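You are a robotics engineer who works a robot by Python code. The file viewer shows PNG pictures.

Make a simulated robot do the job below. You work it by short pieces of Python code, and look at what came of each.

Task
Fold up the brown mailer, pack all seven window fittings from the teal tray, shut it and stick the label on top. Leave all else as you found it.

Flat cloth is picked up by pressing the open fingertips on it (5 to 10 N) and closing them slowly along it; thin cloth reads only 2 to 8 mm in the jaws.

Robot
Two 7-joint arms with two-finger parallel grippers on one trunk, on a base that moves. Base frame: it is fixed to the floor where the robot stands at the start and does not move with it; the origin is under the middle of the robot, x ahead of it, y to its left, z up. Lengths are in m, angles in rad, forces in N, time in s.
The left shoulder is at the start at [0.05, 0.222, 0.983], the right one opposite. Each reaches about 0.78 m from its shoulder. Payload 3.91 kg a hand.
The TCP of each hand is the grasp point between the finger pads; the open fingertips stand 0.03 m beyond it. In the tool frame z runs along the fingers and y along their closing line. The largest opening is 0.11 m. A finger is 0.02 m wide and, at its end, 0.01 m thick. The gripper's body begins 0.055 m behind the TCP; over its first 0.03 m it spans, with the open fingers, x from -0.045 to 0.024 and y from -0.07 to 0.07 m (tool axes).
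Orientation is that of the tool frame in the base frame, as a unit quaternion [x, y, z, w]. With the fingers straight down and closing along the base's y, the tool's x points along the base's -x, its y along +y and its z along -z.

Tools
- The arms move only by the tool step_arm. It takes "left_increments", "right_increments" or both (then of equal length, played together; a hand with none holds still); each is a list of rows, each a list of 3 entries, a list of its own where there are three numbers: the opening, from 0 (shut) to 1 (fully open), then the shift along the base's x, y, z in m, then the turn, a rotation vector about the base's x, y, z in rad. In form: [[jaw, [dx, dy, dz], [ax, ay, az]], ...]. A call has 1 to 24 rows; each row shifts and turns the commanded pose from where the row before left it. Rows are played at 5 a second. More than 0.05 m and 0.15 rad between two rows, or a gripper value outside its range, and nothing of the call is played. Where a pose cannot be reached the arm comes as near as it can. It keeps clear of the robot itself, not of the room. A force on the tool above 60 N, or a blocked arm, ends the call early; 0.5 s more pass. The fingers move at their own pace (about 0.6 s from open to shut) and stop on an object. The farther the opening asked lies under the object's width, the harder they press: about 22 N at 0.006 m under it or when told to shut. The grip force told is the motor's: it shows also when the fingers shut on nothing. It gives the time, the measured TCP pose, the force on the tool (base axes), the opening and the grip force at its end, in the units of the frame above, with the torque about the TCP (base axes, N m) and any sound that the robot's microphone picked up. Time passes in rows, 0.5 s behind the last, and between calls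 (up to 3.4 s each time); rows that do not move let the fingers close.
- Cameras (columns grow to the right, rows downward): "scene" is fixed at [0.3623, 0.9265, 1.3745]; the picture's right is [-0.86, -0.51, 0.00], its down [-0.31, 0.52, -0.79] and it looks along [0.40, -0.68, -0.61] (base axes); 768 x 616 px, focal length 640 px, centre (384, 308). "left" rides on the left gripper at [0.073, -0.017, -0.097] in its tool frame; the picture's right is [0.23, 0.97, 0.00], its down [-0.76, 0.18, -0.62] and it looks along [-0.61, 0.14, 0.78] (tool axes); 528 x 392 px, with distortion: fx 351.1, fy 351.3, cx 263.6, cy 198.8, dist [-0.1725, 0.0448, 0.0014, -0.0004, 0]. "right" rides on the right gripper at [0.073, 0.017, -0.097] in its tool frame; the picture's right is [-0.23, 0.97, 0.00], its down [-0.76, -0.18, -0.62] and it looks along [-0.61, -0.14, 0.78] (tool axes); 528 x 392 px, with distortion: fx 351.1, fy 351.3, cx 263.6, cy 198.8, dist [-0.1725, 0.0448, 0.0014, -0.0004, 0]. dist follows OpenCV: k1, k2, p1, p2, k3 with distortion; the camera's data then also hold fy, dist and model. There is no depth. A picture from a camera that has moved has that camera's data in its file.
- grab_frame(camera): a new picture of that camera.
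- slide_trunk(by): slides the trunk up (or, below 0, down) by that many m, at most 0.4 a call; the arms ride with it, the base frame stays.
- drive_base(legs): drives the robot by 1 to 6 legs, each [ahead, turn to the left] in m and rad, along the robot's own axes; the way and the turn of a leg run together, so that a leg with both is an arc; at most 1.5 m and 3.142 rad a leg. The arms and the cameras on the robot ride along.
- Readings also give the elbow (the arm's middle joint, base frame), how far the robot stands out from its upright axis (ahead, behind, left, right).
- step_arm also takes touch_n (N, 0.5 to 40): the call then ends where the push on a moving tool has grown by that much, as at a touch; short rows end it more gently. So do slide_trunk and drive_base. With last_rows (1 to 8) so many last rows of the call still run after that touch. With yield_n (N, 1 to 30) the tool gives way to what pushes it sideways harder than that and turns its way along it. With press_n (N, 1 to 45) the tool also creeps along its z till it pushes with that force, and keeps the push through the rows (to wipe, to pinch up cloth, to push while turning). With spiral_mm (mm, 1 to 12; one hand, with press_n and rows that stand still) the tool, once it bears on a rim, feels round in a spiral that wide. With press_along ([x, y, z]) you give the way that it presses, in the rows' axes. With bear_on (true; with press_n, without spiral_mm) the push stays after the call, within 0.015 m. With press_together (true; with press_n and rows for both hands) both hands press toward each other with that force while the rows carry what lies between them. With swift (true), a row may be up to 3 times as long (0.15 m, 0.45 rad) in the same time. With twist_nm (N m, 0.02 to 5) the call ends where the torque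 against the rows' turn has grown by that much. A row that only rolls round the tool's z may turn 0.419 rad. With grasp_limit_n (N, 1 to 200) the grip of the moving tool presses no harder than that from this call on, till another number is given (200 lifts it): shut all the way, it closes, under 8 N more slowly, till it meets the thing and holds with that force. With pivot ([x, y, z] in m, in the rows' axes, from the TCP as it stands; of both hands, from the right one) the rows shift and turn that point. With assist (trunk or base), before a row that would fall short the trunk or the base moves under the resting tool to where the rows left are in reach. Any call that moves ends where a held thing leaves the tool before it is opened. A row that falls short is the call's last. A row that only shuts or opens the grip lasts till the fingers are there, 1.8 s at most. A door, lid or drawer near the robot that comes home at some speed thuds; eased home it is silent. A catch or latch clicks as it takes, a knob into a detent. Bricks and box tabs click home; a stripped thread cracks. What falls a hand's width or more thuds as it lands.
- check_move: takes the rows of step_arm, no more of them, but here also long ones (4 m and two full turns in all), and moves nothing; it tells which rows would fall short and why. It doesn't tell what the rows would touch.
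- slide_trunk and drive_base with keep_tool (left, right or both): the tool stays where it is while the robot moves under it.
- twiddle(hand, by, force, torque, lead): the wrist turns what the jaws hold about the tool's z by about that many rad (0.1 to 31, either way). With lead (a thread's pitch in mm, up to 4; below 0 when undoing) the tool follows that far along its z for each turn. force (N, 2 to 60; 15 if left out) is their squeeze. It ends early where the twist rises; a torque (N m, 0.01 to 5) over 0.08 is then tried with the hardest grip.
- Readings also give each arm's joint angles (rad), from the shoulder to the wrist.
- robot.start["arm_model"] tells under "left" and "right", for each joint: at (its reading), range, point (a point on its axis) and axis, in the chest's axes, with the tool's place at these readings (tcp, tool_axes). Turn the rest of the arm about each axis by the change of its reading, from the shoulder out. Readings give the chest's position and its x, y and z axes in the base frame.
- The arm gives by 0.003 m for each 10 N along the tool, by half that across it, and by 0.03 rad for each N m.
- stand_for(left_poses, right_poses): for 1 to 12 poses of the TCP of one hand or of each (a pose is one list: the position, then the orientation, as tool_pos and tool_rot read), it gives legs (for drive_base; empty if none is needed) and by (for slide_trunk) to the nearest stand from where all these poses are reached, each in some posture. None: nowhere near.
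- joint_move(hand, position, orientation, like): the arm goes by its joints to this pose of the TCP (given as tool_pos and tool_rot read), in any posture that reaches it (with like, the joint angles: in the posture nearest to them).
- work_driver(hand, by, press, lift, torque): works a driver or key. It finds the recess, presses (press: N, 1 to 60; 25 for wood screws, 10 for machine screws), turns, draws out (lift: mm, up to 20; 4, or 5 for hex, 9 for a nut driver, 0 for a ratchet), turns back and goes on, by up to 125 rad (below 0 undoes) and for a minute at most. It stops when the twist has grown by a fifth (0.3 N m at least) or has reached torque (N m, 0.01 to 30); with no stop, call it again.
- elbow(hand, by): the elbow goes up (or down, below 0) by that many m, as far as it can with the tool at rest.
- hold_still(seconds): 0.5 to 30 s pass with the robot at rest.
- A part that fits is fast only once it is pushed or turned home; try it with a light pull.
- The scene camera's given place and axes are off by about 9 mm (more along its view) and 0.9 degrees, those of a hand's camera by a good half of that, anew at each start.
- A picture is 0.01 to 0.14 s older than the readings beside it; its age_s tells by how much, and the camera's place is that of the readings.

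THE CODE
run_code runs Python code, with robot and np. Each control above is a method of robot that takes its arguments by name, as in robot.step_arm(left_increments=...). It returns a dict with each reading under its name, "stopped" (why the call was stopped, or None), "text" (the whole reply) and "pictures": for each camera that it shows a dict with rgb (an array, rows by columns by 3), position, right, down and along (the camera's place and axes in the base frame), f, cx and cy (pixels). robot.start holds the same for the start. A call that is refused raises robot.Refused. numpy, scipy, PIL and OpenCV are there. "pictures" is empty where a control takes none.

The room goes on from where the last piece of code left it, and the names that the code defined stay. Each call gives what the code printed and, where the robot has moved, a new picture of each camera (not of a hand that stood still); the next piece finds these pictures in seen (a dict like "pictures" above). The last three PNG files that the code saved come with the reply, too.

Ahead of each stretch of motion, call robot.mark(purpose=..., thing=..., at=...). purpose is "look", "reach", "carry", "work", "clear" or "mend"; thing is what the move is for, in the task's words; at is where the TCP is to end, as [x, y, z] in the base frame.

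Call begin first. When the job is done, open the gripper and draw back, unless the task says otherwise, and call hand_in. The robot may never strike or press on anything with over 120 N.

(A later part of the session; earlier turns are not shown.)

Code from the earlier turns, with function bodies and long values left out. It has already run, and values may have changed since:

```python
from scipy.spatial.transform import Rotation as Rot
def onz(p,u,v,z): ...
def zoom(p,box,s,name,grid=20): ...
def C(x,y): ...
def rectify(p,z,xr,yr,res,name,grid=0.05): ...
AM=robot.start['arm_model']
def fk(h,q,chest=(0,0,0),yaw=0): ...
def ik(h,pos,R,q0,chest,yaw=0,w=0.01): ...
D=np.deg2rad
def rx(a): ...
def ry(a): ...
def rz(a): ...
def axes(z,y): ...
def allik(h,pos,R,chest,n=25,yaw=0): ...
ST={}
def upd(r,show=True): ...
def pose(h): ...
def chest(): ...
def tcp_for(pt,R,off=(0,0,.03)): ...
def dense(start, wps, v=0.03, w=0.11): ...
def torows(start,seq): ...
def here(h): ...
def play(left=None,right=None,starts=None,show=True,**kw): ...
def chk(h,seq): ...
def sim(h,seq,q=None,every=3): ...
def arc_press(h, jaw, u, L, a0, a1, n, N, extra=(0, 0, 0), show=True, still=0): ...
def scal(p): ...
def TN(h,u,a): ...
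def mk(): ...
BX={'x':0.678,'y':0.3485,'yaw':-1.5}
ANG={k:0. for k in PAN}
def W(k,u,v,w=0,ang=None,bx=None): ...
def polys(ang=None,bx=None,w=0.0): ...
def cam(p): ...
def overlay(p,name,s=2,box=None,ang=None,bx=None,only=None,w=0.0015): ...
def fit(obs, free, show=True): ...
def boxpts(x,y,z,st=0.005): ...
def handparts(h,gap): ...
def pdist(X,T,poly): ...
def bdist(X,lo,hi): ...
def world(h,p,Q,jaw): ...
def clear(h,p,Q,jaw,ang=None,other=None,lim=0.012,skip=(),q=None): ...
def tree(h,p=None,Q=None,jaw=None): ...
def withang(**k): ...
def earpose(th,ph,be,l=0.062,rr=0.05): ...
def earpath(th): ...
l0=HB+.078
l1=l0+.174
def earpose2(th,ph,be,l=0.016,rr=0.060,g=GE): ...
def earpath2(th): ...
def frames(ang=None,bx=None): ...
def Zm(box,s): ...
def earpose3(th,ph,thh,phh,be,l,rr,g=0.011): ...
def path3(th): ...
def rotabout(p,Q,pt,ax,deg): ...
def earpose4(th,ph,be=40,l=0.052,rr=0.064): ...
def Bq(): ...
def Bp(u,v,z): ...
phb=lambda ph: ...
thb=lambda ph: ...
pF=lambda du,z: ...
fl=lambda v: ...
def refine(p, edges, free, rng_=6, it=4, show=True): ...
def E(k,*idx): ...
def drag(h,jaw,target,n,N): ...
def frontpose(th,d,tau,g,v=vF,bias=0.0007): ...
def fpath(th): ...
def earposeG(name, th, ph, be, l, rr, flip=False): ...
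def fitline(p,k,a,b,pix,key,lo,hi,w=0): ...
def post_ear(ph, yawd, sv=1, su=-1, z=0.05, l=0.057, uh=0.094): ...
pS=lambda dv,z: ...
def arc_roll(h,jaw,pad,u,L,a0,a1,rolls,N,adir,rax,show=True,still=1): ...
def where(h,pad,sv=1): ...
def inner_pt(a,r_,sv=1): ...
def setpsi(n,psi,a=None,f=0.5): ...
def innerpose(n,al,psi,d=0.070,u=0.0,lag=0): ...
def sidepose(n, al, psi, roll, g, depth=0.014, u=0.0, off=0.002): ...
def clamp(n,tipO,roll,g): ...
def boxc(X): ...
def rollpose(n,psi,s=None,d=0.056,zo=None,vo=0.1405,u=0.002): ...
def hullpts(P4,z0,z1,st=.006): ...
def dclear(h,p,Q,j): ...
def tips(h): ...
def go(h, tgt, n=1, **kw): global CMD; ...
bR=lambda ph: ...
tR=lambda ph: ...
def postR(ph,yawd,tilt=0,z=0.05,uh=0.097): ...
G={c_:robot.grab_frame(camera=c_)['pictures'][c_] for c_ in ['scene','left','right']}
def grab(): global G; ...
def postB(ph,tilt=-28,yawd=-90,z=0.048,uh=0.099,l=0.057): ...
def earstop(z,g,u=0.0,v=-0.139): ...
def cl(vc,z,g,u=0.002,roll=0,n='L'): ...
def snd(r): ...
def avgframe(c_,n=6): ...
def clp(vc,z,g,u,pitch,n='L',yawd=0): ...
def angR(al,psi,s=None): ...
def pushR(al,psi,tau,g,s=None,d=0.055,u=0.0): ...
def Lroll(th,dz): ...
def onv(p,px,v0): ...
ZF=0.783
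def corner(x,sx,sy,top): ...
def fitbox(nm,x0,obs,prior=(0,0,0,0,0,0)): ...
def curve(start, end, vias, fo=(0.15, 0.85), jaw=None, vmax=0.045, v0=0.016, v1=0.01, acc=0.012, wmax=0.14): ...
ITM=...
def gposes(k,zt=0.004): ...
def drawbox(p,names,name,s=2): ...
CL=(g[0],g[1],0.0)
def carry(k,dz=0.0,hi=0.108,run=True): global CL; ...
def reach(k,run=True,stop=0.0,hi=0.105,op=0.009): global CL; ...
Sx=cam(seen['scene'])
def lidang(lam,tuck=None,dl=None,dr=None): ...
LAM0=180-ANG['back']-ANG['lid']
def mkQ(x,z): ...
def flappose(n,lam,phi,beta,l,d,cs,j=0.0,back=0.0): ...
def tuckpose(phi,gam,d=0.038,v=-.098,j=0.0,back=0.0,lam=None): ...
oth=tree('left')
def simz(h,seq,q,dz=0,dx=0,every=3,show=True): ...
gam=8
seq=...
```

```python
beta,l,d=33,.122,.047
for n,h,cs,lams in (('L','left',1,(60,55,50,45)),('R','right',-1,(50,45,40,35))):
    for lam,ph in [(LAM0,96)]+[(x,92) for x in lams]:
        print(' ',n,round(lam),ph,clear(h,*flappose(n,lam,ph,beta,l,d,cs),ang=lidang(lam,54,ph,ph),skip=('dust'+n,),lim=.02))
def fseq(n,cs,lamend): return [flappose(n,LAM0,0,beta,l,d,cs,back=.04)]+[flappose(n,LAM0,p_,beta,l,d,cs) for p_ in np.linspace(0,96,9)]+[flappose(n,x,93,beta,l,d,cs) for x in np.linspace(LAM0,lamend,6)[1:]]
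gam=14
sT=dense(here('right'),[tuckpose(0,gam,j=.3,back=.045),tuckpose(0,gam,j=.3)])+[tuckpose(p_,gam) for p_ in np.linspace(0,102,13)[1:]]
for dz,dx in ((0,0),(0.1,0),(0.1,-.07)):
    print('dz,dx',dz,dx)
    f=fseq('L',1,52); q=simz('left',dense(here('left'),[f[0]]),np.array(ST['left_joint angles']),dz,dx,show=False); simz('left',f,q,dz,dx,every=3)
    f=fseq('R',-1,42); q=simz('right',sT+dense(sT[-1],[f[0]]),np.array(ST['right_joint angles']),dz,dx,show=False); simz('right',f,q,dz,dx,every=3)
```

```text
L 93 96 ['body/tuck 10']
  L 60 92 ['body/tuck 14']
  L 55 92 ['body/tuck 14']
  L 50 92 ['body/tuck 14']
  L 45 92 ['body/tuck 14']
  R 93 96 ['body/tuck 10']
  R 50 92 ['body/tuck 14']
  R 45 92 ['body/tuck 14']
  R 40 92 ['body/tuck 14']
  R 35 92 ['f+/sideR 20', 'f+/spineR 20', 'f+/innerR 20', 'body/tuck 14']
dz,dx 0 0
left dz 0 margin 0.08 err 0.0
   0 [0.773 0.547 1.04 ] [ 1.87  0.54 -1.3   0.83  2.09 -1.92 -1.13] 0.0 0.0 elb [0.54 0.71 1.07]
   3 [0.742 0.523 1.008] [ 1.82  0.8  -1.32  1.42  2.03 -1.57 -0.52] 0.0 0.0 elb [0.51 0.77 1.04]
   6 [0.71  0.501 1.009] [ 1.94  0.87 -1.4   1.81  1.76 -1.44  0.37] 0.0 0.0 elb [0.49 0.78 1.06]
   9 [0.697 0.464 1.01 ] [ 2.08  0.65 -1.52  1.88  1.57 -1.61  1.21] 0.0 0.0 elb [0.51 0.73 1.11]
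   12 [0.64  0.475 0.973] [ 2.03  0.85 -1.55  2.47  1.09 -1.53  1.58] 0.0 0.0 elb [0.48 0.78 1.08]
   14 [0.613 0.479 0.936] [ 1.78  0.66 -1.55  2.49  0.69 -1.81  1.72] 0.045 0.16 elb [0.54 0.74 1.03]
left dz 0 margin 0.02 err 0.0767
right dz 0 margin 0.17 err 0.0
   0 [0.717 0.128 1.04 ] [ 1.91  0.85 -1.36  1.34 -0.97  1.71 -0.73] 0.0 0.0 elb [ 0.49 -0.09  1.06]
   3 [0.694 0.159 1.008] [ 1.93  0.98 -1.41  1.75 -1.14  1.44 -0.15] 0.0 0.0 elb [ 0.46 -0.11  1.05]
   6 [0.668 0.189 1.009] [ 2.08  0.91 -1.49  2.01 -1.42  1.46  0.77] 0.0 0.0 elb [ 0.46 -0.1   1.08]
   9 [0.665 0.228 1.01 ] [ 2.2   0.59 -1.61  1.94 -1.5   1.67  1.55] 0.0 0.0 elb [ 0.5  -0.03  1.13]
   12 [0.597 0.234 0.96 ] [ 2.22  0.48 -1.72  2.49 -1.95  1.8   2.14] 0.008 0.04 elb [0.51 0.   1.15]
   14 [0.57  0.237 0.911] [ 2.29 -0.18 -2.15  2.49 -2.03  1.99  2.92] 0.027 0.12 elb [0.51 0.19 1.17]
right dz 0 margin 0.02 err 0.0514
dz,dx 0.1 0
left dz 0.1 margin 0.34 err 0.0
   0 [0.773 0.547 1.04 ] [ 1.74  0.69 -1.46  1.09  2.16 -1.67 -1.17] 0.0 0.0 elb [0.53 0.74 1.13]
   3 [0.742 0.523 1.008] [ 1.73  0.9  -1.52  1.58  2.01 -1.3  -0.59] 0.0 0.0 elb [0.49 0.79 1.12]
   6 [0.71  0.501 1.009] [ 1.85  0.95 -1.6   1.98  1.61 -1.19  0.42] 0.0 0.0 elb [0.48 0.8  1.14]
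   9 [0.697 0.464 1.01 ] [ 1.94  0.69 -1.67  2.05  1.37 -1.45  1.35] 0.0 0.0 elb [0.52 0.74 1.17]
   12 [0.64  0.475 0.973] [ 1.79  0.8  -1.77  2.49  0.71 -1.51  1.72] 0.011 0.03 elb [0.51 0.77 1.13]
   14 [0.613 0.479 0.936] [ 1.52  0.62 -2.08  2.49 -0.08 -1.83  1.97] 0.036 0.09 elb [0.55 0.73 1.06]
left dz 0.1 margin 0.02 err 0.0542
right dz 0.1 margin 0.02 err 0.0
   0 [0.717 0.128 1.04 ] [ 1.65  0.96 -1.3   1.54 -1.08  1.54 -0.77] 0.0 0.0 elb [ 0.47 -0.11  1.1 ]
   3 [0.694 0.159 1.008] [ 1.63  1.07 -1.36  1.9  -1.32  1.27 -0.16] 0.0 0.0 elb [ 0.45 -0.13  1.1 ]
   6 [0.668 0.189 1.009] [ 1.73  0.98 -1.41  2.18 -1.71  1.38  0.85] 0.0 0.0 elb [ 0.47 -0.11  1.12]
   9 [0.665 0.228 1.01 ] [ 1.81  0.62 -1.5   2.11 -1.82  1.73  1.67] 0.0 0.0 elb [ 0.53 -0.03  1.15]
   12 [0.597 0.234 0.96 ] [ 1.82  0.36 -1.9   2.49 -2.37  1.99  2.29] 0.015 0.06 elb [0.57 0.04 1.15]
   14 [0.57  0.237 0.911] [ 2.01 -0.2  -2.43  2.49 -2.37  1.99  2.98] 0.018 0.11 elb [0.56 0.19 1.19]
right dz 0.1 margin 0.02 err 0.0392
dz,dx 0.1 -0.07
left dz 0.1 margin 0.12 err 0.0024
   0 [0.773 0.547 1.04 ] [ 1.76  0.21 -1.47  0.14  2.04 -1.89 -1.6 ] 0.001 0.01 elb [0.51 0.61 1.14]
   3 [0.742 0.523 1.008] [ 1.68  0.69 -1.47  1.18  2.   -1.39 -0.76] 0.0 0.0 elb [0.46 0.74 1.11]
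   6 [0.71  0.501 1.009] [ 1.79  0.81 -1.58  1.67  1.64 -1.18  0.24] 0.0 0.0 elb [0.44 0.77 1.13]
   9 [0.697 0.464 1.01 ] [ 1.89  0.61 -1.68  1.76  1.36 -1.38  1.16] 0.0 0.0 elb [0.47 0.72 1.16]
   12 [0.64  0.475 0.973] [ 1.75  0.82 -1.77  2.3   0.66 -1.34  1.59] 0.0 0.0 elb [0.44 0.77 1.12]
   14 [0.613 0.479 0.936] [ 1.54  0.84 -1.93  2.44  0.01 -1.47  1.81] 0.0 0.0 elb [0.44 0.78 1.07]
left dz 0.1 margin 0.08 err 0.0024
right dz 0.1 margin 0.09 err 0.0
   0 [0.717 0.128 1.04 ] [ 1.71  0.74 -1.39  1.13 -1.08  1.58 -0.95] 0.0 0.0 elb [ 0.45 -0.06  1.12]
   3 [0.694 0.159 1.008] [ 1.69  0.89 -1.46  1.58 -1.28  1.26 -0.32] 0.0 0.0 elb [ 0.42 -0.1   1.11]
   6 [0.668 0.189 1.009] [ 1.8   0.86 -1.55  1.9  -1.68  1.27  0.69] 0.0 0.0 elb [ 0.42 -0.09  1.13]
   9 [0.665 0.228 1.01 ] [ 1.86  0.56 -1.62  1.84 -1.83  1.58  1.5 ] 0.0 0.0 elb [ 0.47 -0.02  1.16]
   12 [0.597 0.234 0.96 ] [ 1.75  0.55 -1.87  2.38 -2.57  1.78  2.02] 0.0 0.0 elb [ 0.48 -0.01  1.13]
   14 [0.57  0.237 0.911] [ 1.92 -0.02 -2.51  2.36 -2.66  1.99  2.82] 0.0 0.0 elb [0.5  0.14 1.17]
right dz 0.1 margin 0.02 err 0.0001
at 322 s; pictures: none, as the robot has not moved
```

```python
BX0=dict(BX); eu=Bq().apply([1,0,0]); ev=Bq().apply([0,1,0])
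SH=0.11
def shift(lam): return SH*np.clip((LAM0-lam)/(LAM0-42),0,1)
def low(n,lam,ph=93,**k):
    p,Q,j=flappose(n,lam,ph,beta,l,d,1 if n=='L' else -1,**k); return (p+eu*shift(lam),Q,j)
def fseq(n,lamend): return [low(n,LAM0,0,back=.035)]+[low(n,LAM0,p_) for p_ in np.linspace(0,96,9)]+[low(n,x) for x in np.linspace(LAM0,lamend,7)[1:]]
for dz in (0.0,0.10):
    print('dz',dz)
    f=fseq('L',42); q=simz('left',dense(here('left'),[f[0]]),np.array(ST['left_joint angles']),dz,0,show=False); simz('left',f,q,dz,0,every=3)
    for gam in (14,22):
        sT=dense((pose('right')[0]+[0,0,dz],pose('right')[1],.3),[tuckpose(0,gam,j=.3,back=.045),tuckpose(0,gam,j=.3)])+[tuckpose(p_,gam) for p_ in np.linspace(0,102,13)[1:]]
        q=simz('right',sT,np.array(ST['right_joint angles']),dz,0,every=100)
    f=fseq('R',42); q=simz('right',dense(sT[-1],[f[0]]),q,dz,0,show=False); simz('right',f,q,dz,0,every=3)
```

```text
dz 0.0
left dz 0.0 margin 0.1 err 0.0
   0 [0.773 0.544 1.036] [ 1.86  0.55 -1.3   0.85  2.1  -1.91 -1.12] 0.0 0.0 elb [0.54 0.71 1.06]
   3 [0.742 0.523 1.008] [ 1.82  0.8  -1.32  1.42  2.03 -1.57 -0.52] 0.0 0.0 elb [0.51 0.77 1.04]
   6 [0.71  0.501 1.009] [ 1.94  0.87 -1.4   1.81  1.76 -1.43  0.37] 0.0 0.0 elb [0.49 0.78 1.06]
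   9 [0.697 0.464 1.01 ] [ 2.08  0.65 -1.52  1.88  1.57 -1.61  1.21] 0.0 0.0 elb [0.51 0.73 1.11]
   12 [0.693 0.468 0.971] [ 1.97  0.81 -1.6   2.3   0.99 -1.43  1.49] 0.0 0.0 elb [0.5  0.77 1.07]
   15 [0.711 0.466 0.911] [ 1.67  0.8  -1.86  2.4   0.03 -1.48  1.8 ] 0.0 0.0 elb [0.52 0.77 1.  ]
left dz 0.0 margin 0.09 err 0.0
   0 [0.586 0.093 0.939] [ 1.9   1.24 -1.35  2.34 -1.46  1.71 -1.85] 0.0 0.0 elb [ 0.39 -0.15  1.02]
   34 [0.684 0.217 1.026] [ 1.04  1.16 -0.82  2.05 -0.65  0.48 -2.63] 0.0 0.0 elb [ 0.41 -0.14  0.93]
right dz 0.0 margin 0.17 err 0.0
   0 [0.587 0.093 0.94 ] [ 1.9   1.24 -1.35  2.34 -1.46  1.72 -1.84] 0.0 0.0 elb [ 0.4  -0.15  1.03]
   33 [0.68  0.219 1.025] [ 1.08  1.22 -0.89  2.18 -0.89  0.26 -2.39] 0.0 0.0 elb [ 0.4  -0.15  0.94]
right dz 0.0 margin 0.17 err 0.0001
right dz 0.0 margin 0.3 err 0.0001
   0 [0.718 0.131 1.036] [ 1.87  0.85 -1.32  1.35 -0.99  1.71 -0.72] 0.0 0.0 elb [ 0.49 -0.09  1.05]
   3 [0.694 0.159 1.008] [ 1.89  0.98 -1.37  1.75 -1.16  1.45 -0.14] 0.0 0.0 elb [ 0.46 -0.11  1.05]
   6 [0.668 0.189 1.009] [ 2.05  0.91 -1.45  2.01 -1.43  1.48  0.77] 0.0 0.0 elb [ 0.46 -0.1   1.08]
   9 [0.665 0.228 1.01 ] [ 2.16  0.59 -1.57  1.94 -1.52  1.7   1.55] 0.0 0.0 elb [ 0.5  -0.03  1.13]
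   12 [0.661 0.225 0.971] [ 2.12  0.63 -1.71  2.33 -2.05  1.66  1.85] 0.0 0.0 elb [ 0.5  -0.04  1.11]
   15 [0.679 0.223 0.911] [ 1.95  0.48 -2.1   2.42 -2.82  1.88  2.18] 0.0 0.0 elb [0.55 0.   1.07]
right dz 0.0 margin 0.05 err 0.0
dz 0.1
left dz 0.1 margin 0.35 err 0.0
   0 [0.773 0.544 1.036] [ 1.73  0.69 -1.47  1.1   2.16 -1.66 -1.17] 0.0 0.0 elb [0.53 0.74 1.13]
   3 [0.742 0.523 1.008] [ 1.73  0.9  -1.52  1.58  2.01 -1.3  -0.59] 0.0 0.0 elb [0.49 0.79 1.12]
   6 [0.71  0.501 1.009] [ 1.85  0.95 -1.6   1.98  1.61 -1.19  0.42] 0.0 0.0 elb [0.48 0.8  1.14]
   9 [0.697 0.464 1.01 ] [ 1.94  0.69 -1.67  2.05  1.37 -1.45  1.35] 0.0 0.0 elb [0.52 0.74 1.17]
   12 [0.693 0.468 0.971] [ 1.77  0.8  -1.8   2.36  0.63 -1.39  1.66] 0.0 0.0 elb [0.51 0.77 1.12]
   15 [0.711 0.466 0.911] [ 1.46  0.73 -2.05  2.26 -0.3  -1.49  1.96] 0.0 0.0 elb [0.53 0.75 1.05]
left dz 0.1 margin 0.13 err 0.0
   0 [0.586 0.093 1.034] [ 1.89  1.25 -1.36  2.35 -1.47  1.7  -1.85] 0.0 0.0 elb [ 0.39 -0.15  1.12]
   34 [0.684 0.217 1.026] [ 0.64  1.09 -0.68  2.03 -0.6   0.49 -2.98] 0.0 0.0 elb [ 0.39 -0.13  0.97]
right dz 0.1 margin 0.02 err 0.0
   0 [0.587 0.093 1.035] [ 1.89  1.24 -1.36  2.35 -1.47  1.71 -1.84] 0.0 0.0 elb [ 0.4  -0.15  1.12]
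   33 [0.68  0.219 1.025] [ 0.54  1.11 -0.62  2.15 -0.77  0.29 -2.84] 0.0 0.0 elb [ 0.37 -0.14  0.97]
right dz 0.1 margin 0.17 err 0.0001
right dz 0.1 margin 0.32 err 0.0001
   0 [0.718 0.131 1.036] [ 1.63  0.96 -1.28  1.54 -1.09  1.53 -0.76] 0.0 0.0 elb [ 0.47 -0.11  1.1 ]
   3 [0.694 0.159 1.008] [ 1.62  1.06 -1.34  1.9  -1.32  1.28 -0.16] 0.0 0.0 elb [ 0.45 -0.13  1.1 ]
   6 [0.668 0.189 1.009] [ 1.71  0.98 -1.4   2.18 -1.71  1.39  0.85] 0.0 0.0 elb [ 0.47 -0.11  1.11]
   9 [0.665 0.228 1.01 ] [ 1.8   0.62 -1.48  2.11 -1.82  1.74  1.67] 0.0 0.0 elb [ 0.54 -0.03  1.14]
   12 [0.661 0.225 0.971] [ 1.71  0.62 -1.73  2.4  -2.46  1.78  1.91] 0.0 0.0 elb [ 0.54 -0.03  1.12]
   15 [0.679 0.223 0.911] [ 1.89  0.17 -2.49  2.28 -2.84  1.89  2.63] 0.0 0.0 elb [0.57 0.09 1.16]
right dz 0.1 margin 0.02 err 0.0001
at 322 s; pictures: none, as the robot has not moved
```

```python
gam=18
jl=(ST['left_finger_gap']+.010)/.11
sL=[(CL[0],CL[1],jl)]*3+[(CL[0]-[0,0,z_],CL[1],jl) for z_ in (.002,.004,.006,.008)]
st=here('right'); tg=tuckpose(0,gam,j=.3); pr=tuckpose(0,gam,j=.3,back=.05)
sR=curve(st,tg,[st[0]+[0.03,0,.08],pr[0]+[-.01,-.02,0],tuckpose(0,gam,back=.03)[0]],fo=(0,.68),vmax=.04,v1=.006)
print(len(sR),[c for s_ in sR for c in [clear('right',*s_,lim=.01)] if c],[dclear('right',*s_) for s_ in sR if dclear('right',*s_)]); chk('right',sR)
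robot.mark(purpose='reach',thing='tuck flap of the brown mailer',at=fl(tg[0]))
r=play(left=sL,right=sR,starts={'left':CL},grasp_limit_n=200); CL=sL[-1]; CR=sR[-1]
print(pose('right')[0]-CR[0])
grab(); overlay(G['right'],'o2.png',s=2); overlay(G['scene'],'o.png',s=4,box=(230,70,520,300))
```

```text
20 [] []
right 20 every row is in reach
stopped: None
  L [0.6075, 0.3639, 0.8146] F [1.1, 0.2, 13.0] T [-0.05, 0.0, 0.01] gap 0.0345 g 0.2 q [ 1.81  0.36 -1.75  2.07  1.47 -1.38  1.6 ]
  R [0.7285, 0.2116, 1.0806] F [-0.1, -0.6, -1.0] T [0.03, -0.01, 0.04] gap 0.033 g 0.1 q [ 1.79  0.93 -1.37  1.51 -0.52  1.08 -0.85]
  > left joints allow a turn about the tool's z of: [4.538, -1.396]
  > right joints allow a turn about the tool's z of: [4.363, -2.443]
[-0.0021 -0.0002  0.0002]
at 326 s; pictures: scene, right, left, o2.png, o.png
```

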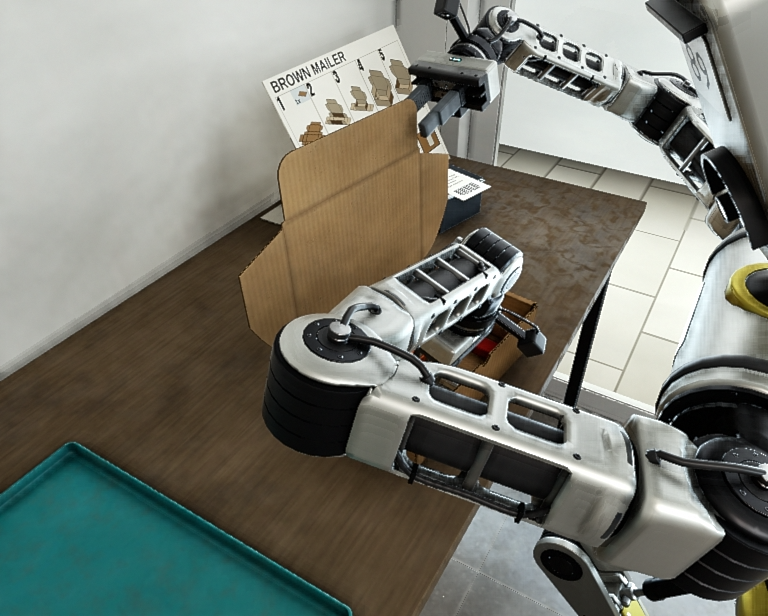

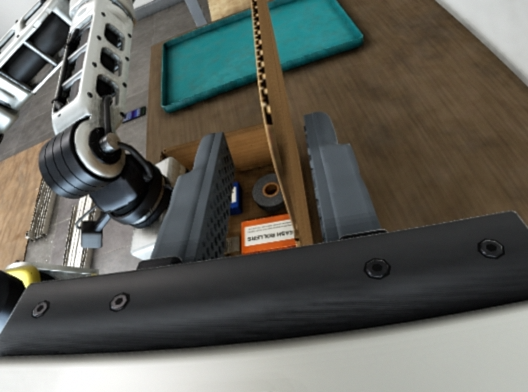

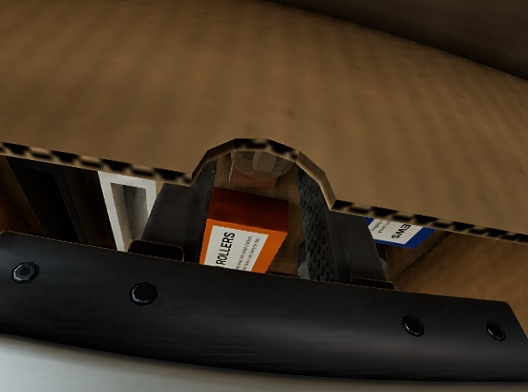

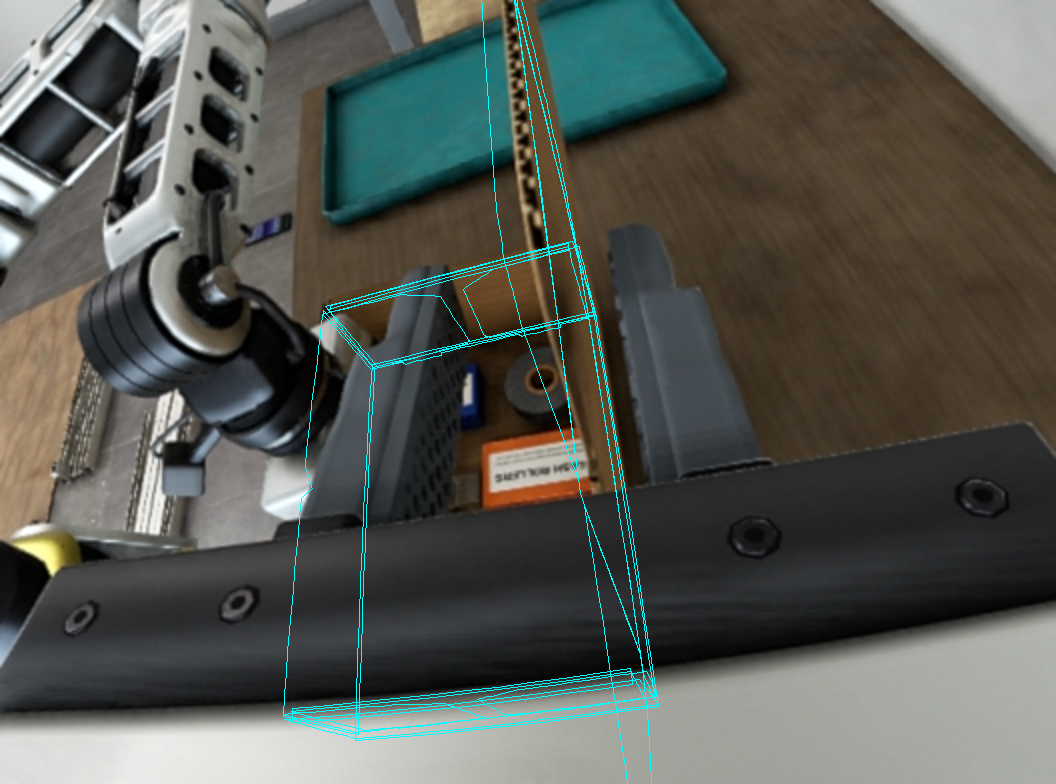

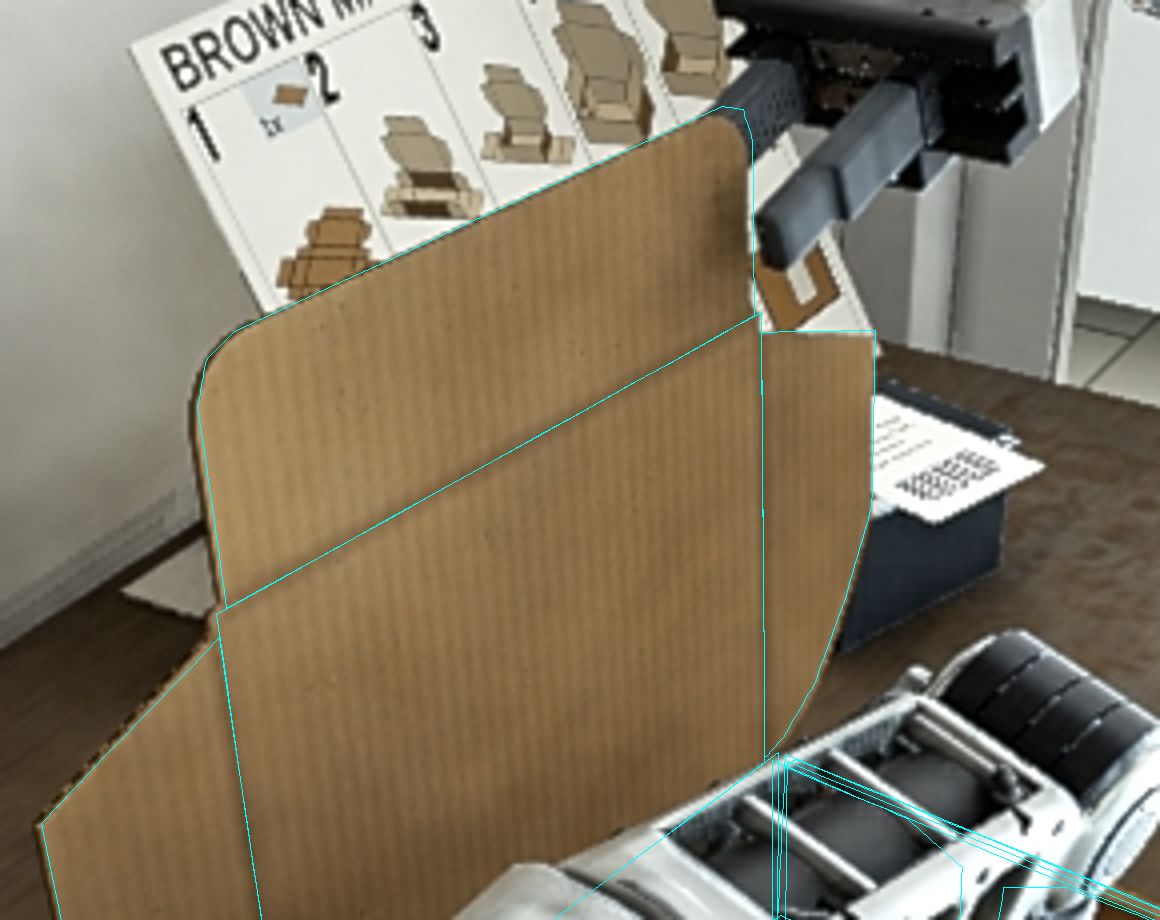

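```python
oT=eu*0.004
def tp(ph,j=0.0,back=0.0,dz=0.0):
    p,Q,j=tuckpose(ph,gam,j=j,back=back); return (p+oT+[0,0,dz],Q,j)
robot.mark(purpose='work',thing='tuck flap of the brown mailer',at=fl(tp(103)[0]))
seq=[tp(0,.15),tp(0),tp(0)]+[tp(p_) for p_ in np.linspace(0,50,8)[1:]]+[tp(50)]*2
r=play(right=seq,starts={'right':CR}); CR=seq[-1]
print(np.array(ST['right_mean force'])@Bq().as_matrix(),np.array(ST['right_wrist_torque'])@Bq().as_matrix())
grab(); ANG['tuck']=50; overlay(G['scene'],'o.png',s=4,box=(230,70,520,300))
```

```text
stopped: None
  L [0.6075, 0.3639, 0.8146] F [1.3, -0.5, 12.9] T [-0.03, -0.02, 0.02] gap 0.0345 g 0.0 q [ 1.81  0.36 -1.75  2.07  1.47 -1.38  1.6 ]
  R [0.6945, 0.2149, 1.0668] F [-2.3, -0.8, 2.5] T [-0.07, 0.25, 0.19] gap 0.0024 g 21.9 q [ 1.62  1.13 -1.22  1.92 -0.78  0.7  -1.43]
  > right joints allow a turn about the tool's z of: [5.411, -1.745]
[-1.8549 -0.5401  2.37  ] [-0.1024  0.2385  0.19  ]
at 329 s; pictures: scene, right, o.png
```

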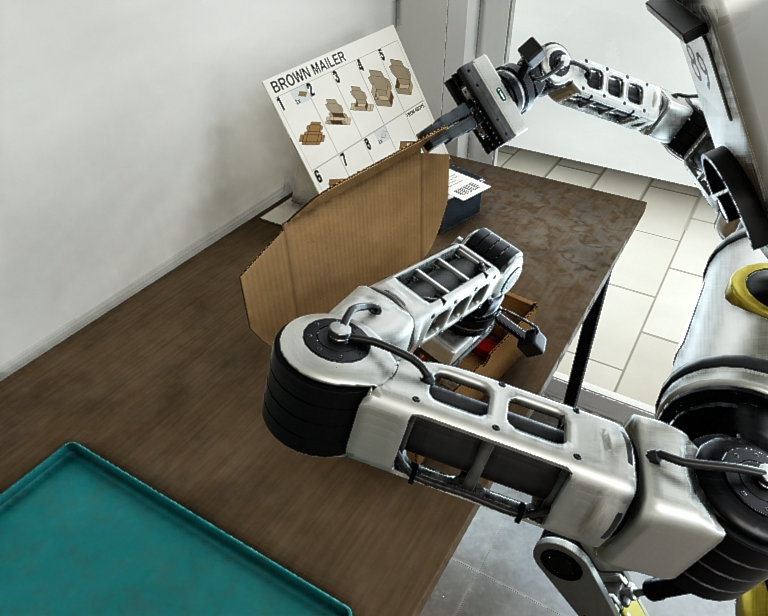

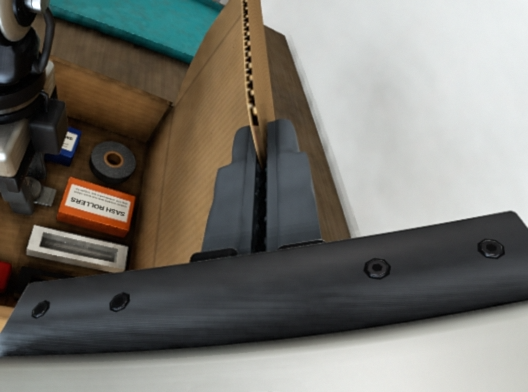

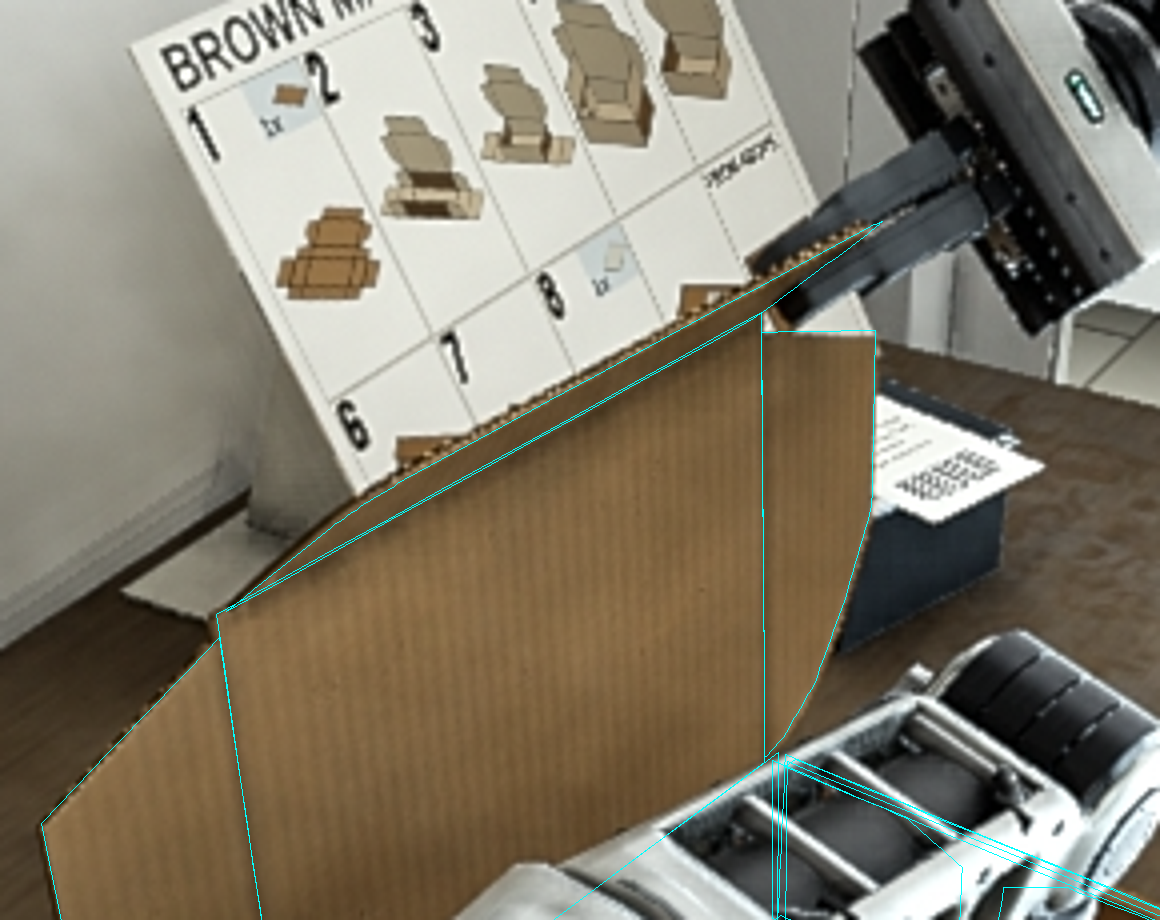

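```python
seq=[tp(p_) for p_ in np.linspace(50,103,8)[1:]]+[tp(103)]*3
r=play(right=seq,starts={'right':CR}); CR=seq[-1]
F=np.array(ST['right_mean force'])@Bq().as_matrix();T_=np.array(ST['right_wrist_torque'])@Bq().as_matrix()
rr=boxc(pose('right')[0])-boxc(W('tuck',l1,0)+oT); print(F,T_,'M',T_[1]+rr[2]*F[0]-rr[0]*F[2])
grab(); ANG['tuck']=102; overlay(G['scene'],'o.png',s=4,box=(230,70,520,300))
```

```text
stopped: None
  L [0.6075, 0.3639, 0.8146] F [0.4, -0.8, 12.2] T [0.0, 0.01, -0.01] gap 0.0345 g 0.0 q [ 1.81  0.36 -1.75  2.07  1.47 -1.38  1.6 ]
  R [0.683, 0.2171, 1.0255] F [-0.3, 0.4, 3.1] T [-0.05, 0.07, 0.02] gap 0.0025 g 22.3 q [ 1.03  1.18 -0.85  2.11 -0.7   0.37 -2.61]
  > right joints allow a turn about the tool's z of: [6.283, -0.873]
[-1.1149  0.7189  3.09  ] [-0.0588  0.0628  0.02  ] M 0.22423085581136254
at 331 s; pictures: scene, right, o.png
```

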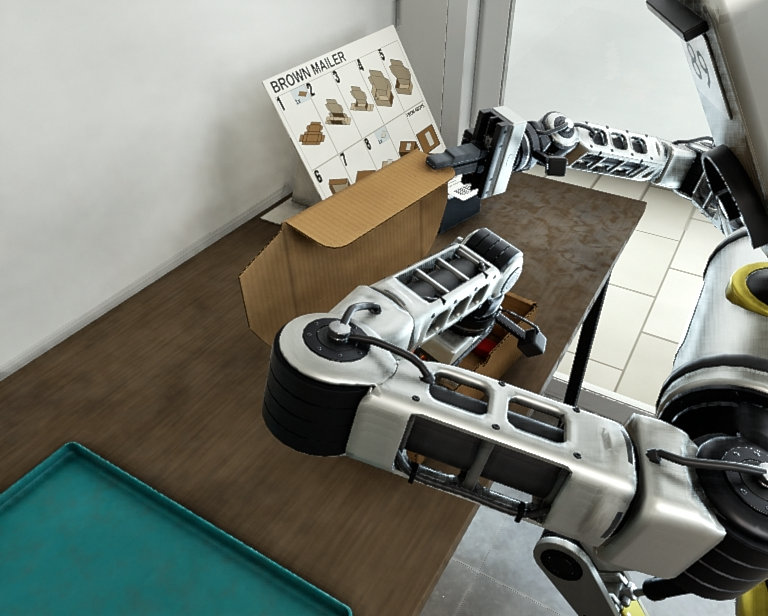

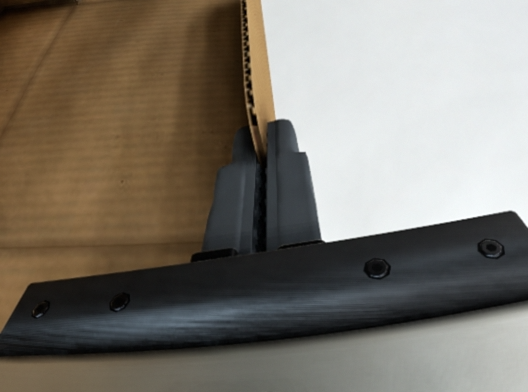

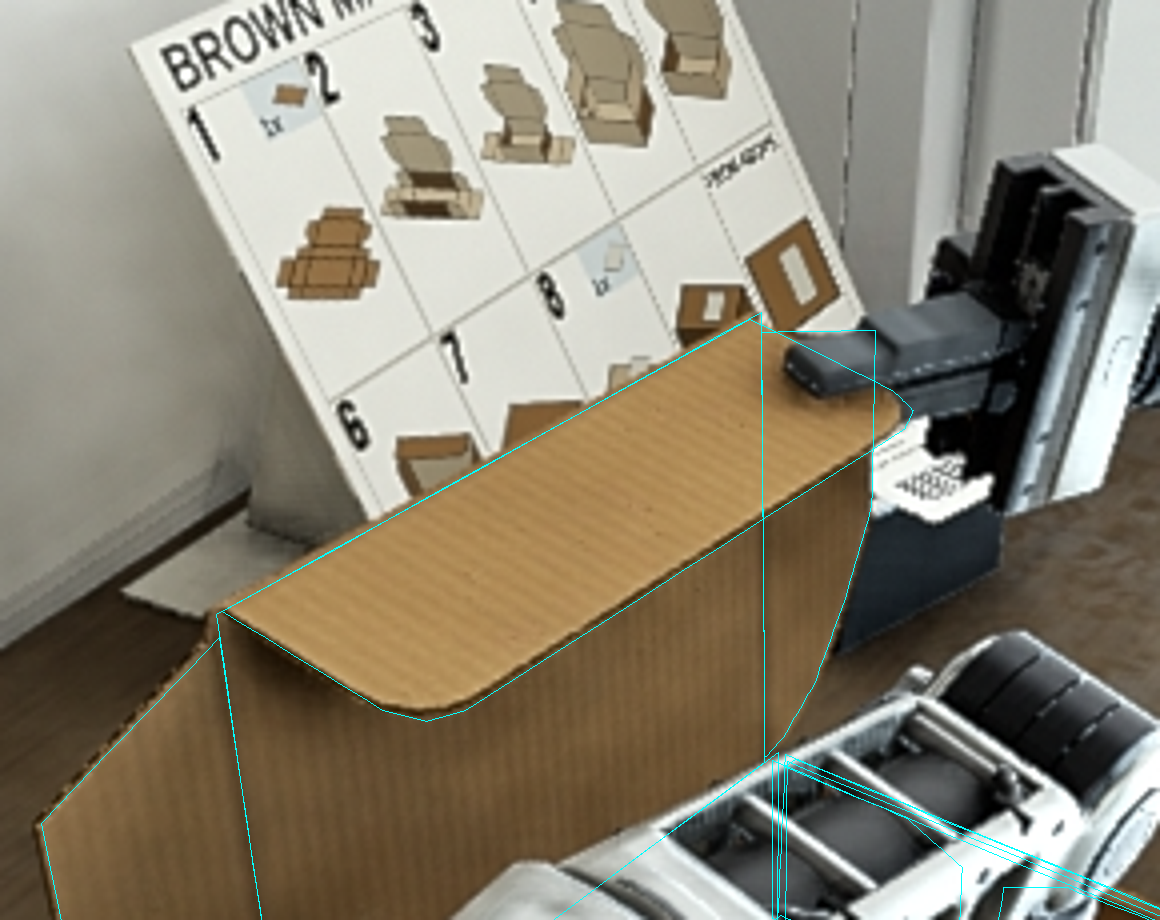

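```python
oR=eu*0.004; oL=eu*0.003
def fp(n,lam,ph,j=0.0,back=0.0):
    p,Q,_=low(n,lam,ph,back=back); return (p+(oR if n=='R' else oL),Q,j)
JO=.30
un=[tp(p_) for p_ in np.linspace(103,56,7)[1:]]+[tp(54,j=.17)]
tg=fp('R',LAM0,0,JO)
sR=un+curve(un[-1],tg,[tp(54,back=.05)[0],fp('R',LAM0,0,back=.075)[0],fp('R',LAM0,0,back=.04)[0]],fo=(.2,.66),jaw=([0,.3,.6,1],[.17,.2,JO,JO]),vmax=.035,v0=.012,v1=.006)
tgL=fp('L',LAM0,0,JO); p0=CL[0]
st=(p0,CL[1],CL[2])
sL=curve(st,tgL,[p0+[0,0,.06],p0+[0,0.01,.135],Bp(-.01,.19,.25),fp('L',LAM0,0,back=.085)[0],fp('L',LAM0,0,back=.04)[0]],fo=(.22,.80),jaw=([0,.3,.6,1],[CL[2],CL[2],JO,JO]),vmax=.035,v0=.012,v1=.006)
sL=[st]*(len(sR)-len(sL))+sL if len(sR)>len(sL) else sL
print(len(sL),len(sR))
for i,s_ in enumerate(sR[7:]):
    c=clear('right',*s_,ang=lidang(LAM0,54),lim=.009)
    if c: print('R',i,c)
for i,s_ in enumerate(sL):
    c=clear('left',*s_,ang=lidang(LAM0,54),lim=.012)
    if c: print('L',i,c)
chk('left',sL); chk('right',sR); simz('left',sL,np.array(ST['left_joint angles']),every=5); simz('right',sR,np.array(ST['right_joint angles']),every=5)
```

```text
20 20
R 0 ['f-/tuck 5']
L 0 ['f+/base 11', 'f-/base 11']
left 20 every row is in reach
right 20 every row is in reach
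   0 [0.606 0.364 0.825] [ 1.83  0.37 -1.73  2.07  1.5  -1.4   1.58] 0.0 0.0 elb [0.57 0.66 1.05]
   5 [0.616 0.406 0.955] [ 1.97  0.59 -1.47  2.03  1.79 -1.53  1.09] 0.0 0.0 elb [0.53 0.72 1.09]
   10 [0.655 0.507 1.014] [ 1.87  0.91 -1.26  1.81  2.01 -1.61  0.01] 0.0 0.0 elb [0.48 0.79 1.05]
   15 [0.751 0.562 1.064] [ 1.88  0.6  -1.22  0.9   2.08 -1.99 -1.06] 0.0 0.0 elb [0.53 0.72 1.07]
   19 [0.772 0.525 1.006] [ 1.81  0.59 -1.34  0.98  2.12 -1.81 -1.08] 0.0 0.0 elb [0.54 0.71 1.05]
left dz 0 margin 0.02 err 0.0001
   0 [0.685 0.218 1.031] [ 1.17  1.2  -0.95  2.1  -0.76  0.38 -2.38] 0.0 0.0 elb [ 0.41 -0.15  0.95]
   5 [0.695 0.217 1.062] [ 1.57  1.14 -1.18  1.95 -0.81  0.65 -1.53] 0.0 0.0 elb [ 0.43 -0.14  0.99]
   10 [0.69  0.16  1.071] [ 1.74  1.18 -1.22  1.82 -0.84  1.02 -1.22] 0.0 0.0 elb [ 0.41 -0.15  1.01]
   15 [0.715 0.119 1.066] [ 1.97  0.91 -1.38  1.36 -0.92  1.63 -0.84] 0.0 0.0 elb [ 0.47 -0.1   1.07]
   19 [0.723 0.15  1.006] [ 1.89  0.85 -1.46  1.42 -0.96  1.57 -0.73] 0.0 0.0 elb [ 0.49 -0.09  1.06]
right dz 0 margin 0.28 err 0.0
at 331 s; pictures: scene
```

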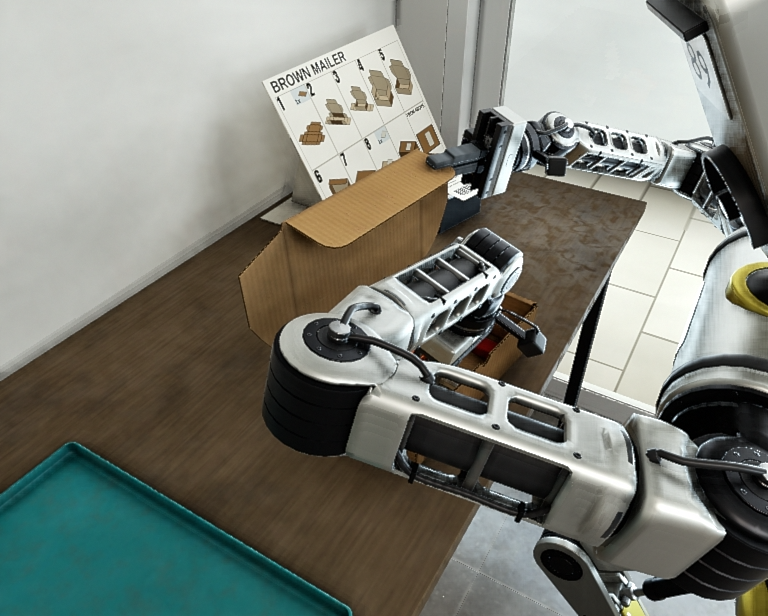

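```python
def fvia(n,l_,d_):
    p,Q,_=flappose(n,LAM0,0,beta,l_,d_,1 if n=='L' else -1); return p+(oR if n=='R' else oL)
sL=curve(st,tgL,[p0+[0,0,.06],p0+[0,0.01,.135],Bp(-.01,.20,.235),fvia('L',.148,.125),fvia('L',.138,.088)],fo=(.22,.76),jaw=([0,.3,.6,1],[CL[2],CL[2],JO,JO]),vmax=.035,v0=.012,v1=.005,acc=.006)
sR=un+curve(un[-1],tg,[tp(54,back=.055)[0],fvia('R',.170,.108),fvia('R',.145,.075)],fo=(.2,.66),jaw=([0,.3,.6,1],[.17,.2,JO,JO]),vmax=.03,v0=.012,v1=.005,acc=.006)
sL=[st]*7+sL
for h,s2_ in (('right',sR[8:]),('left',sL[9:])):
  for i,s_ in enumerate(s2_):
    c=clear(h,*s_,ang=lidang(LAM0,54),lim=.011)
    if c: print(h,i,c)
simz('left',sL,np.array(ST['left_joint angles']),show=False); print(len(sL),len(sR))
robot.mark(purpose='reach',thing='both dust flaps of the brown mailer',at=fl(tg[0]))
r=play(left=sL,right=sR,starts={'left':CL,'right':CR}); CL=sL[-1]; CR=sR[-1]
print(pose('left')[0]-CL[0],pose('right')[0]-CR[0])
grab(); ANG['tuck']=53
overlay(G['scene'],'o.png',s=3,box=(150,40,560,480)); overlay(G['right'],'o2.png',s=2,only=['dustR','lid','tuck']); overlay(G['left'],'o3.png',s=2,only=['dustL','lid','tuck'])
```

```text
right 0 ['f-/tuck 8']
left dz 0 margin 0.03 err 0.0
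29 22
stopped: None
  L [0.7713, 0.5245, 1.0071] F [-0.6, -0.4, 0.3] T [0.0, -0.02, 0.0] gap 0.0332 g 0.1 q [ 1.77  0.58 -1.24  0.98  2.05 -1.84 -1.05]
  R [0.7212, 0.1493, 1.0064] F [1.8, 0.7, -0.5] T [-0.01, -0.02, -0.01] gap 0.0335 g 0.0 q [ 1.92  0.86 -1.49  1.43 -0.94  1.57 -0.74]
  > left joints allow a turn about the tool's z of: [1.92, -4.189]
  > right joints allow a turn about the tool's z of: [4.189, -2.269]
[-0.0003 -0.0005  0.0007] [-0.0013 -0.0002  0.    ]
at 338 s; pictures: scene, right, left, o.png, o2.png, o3.png
```

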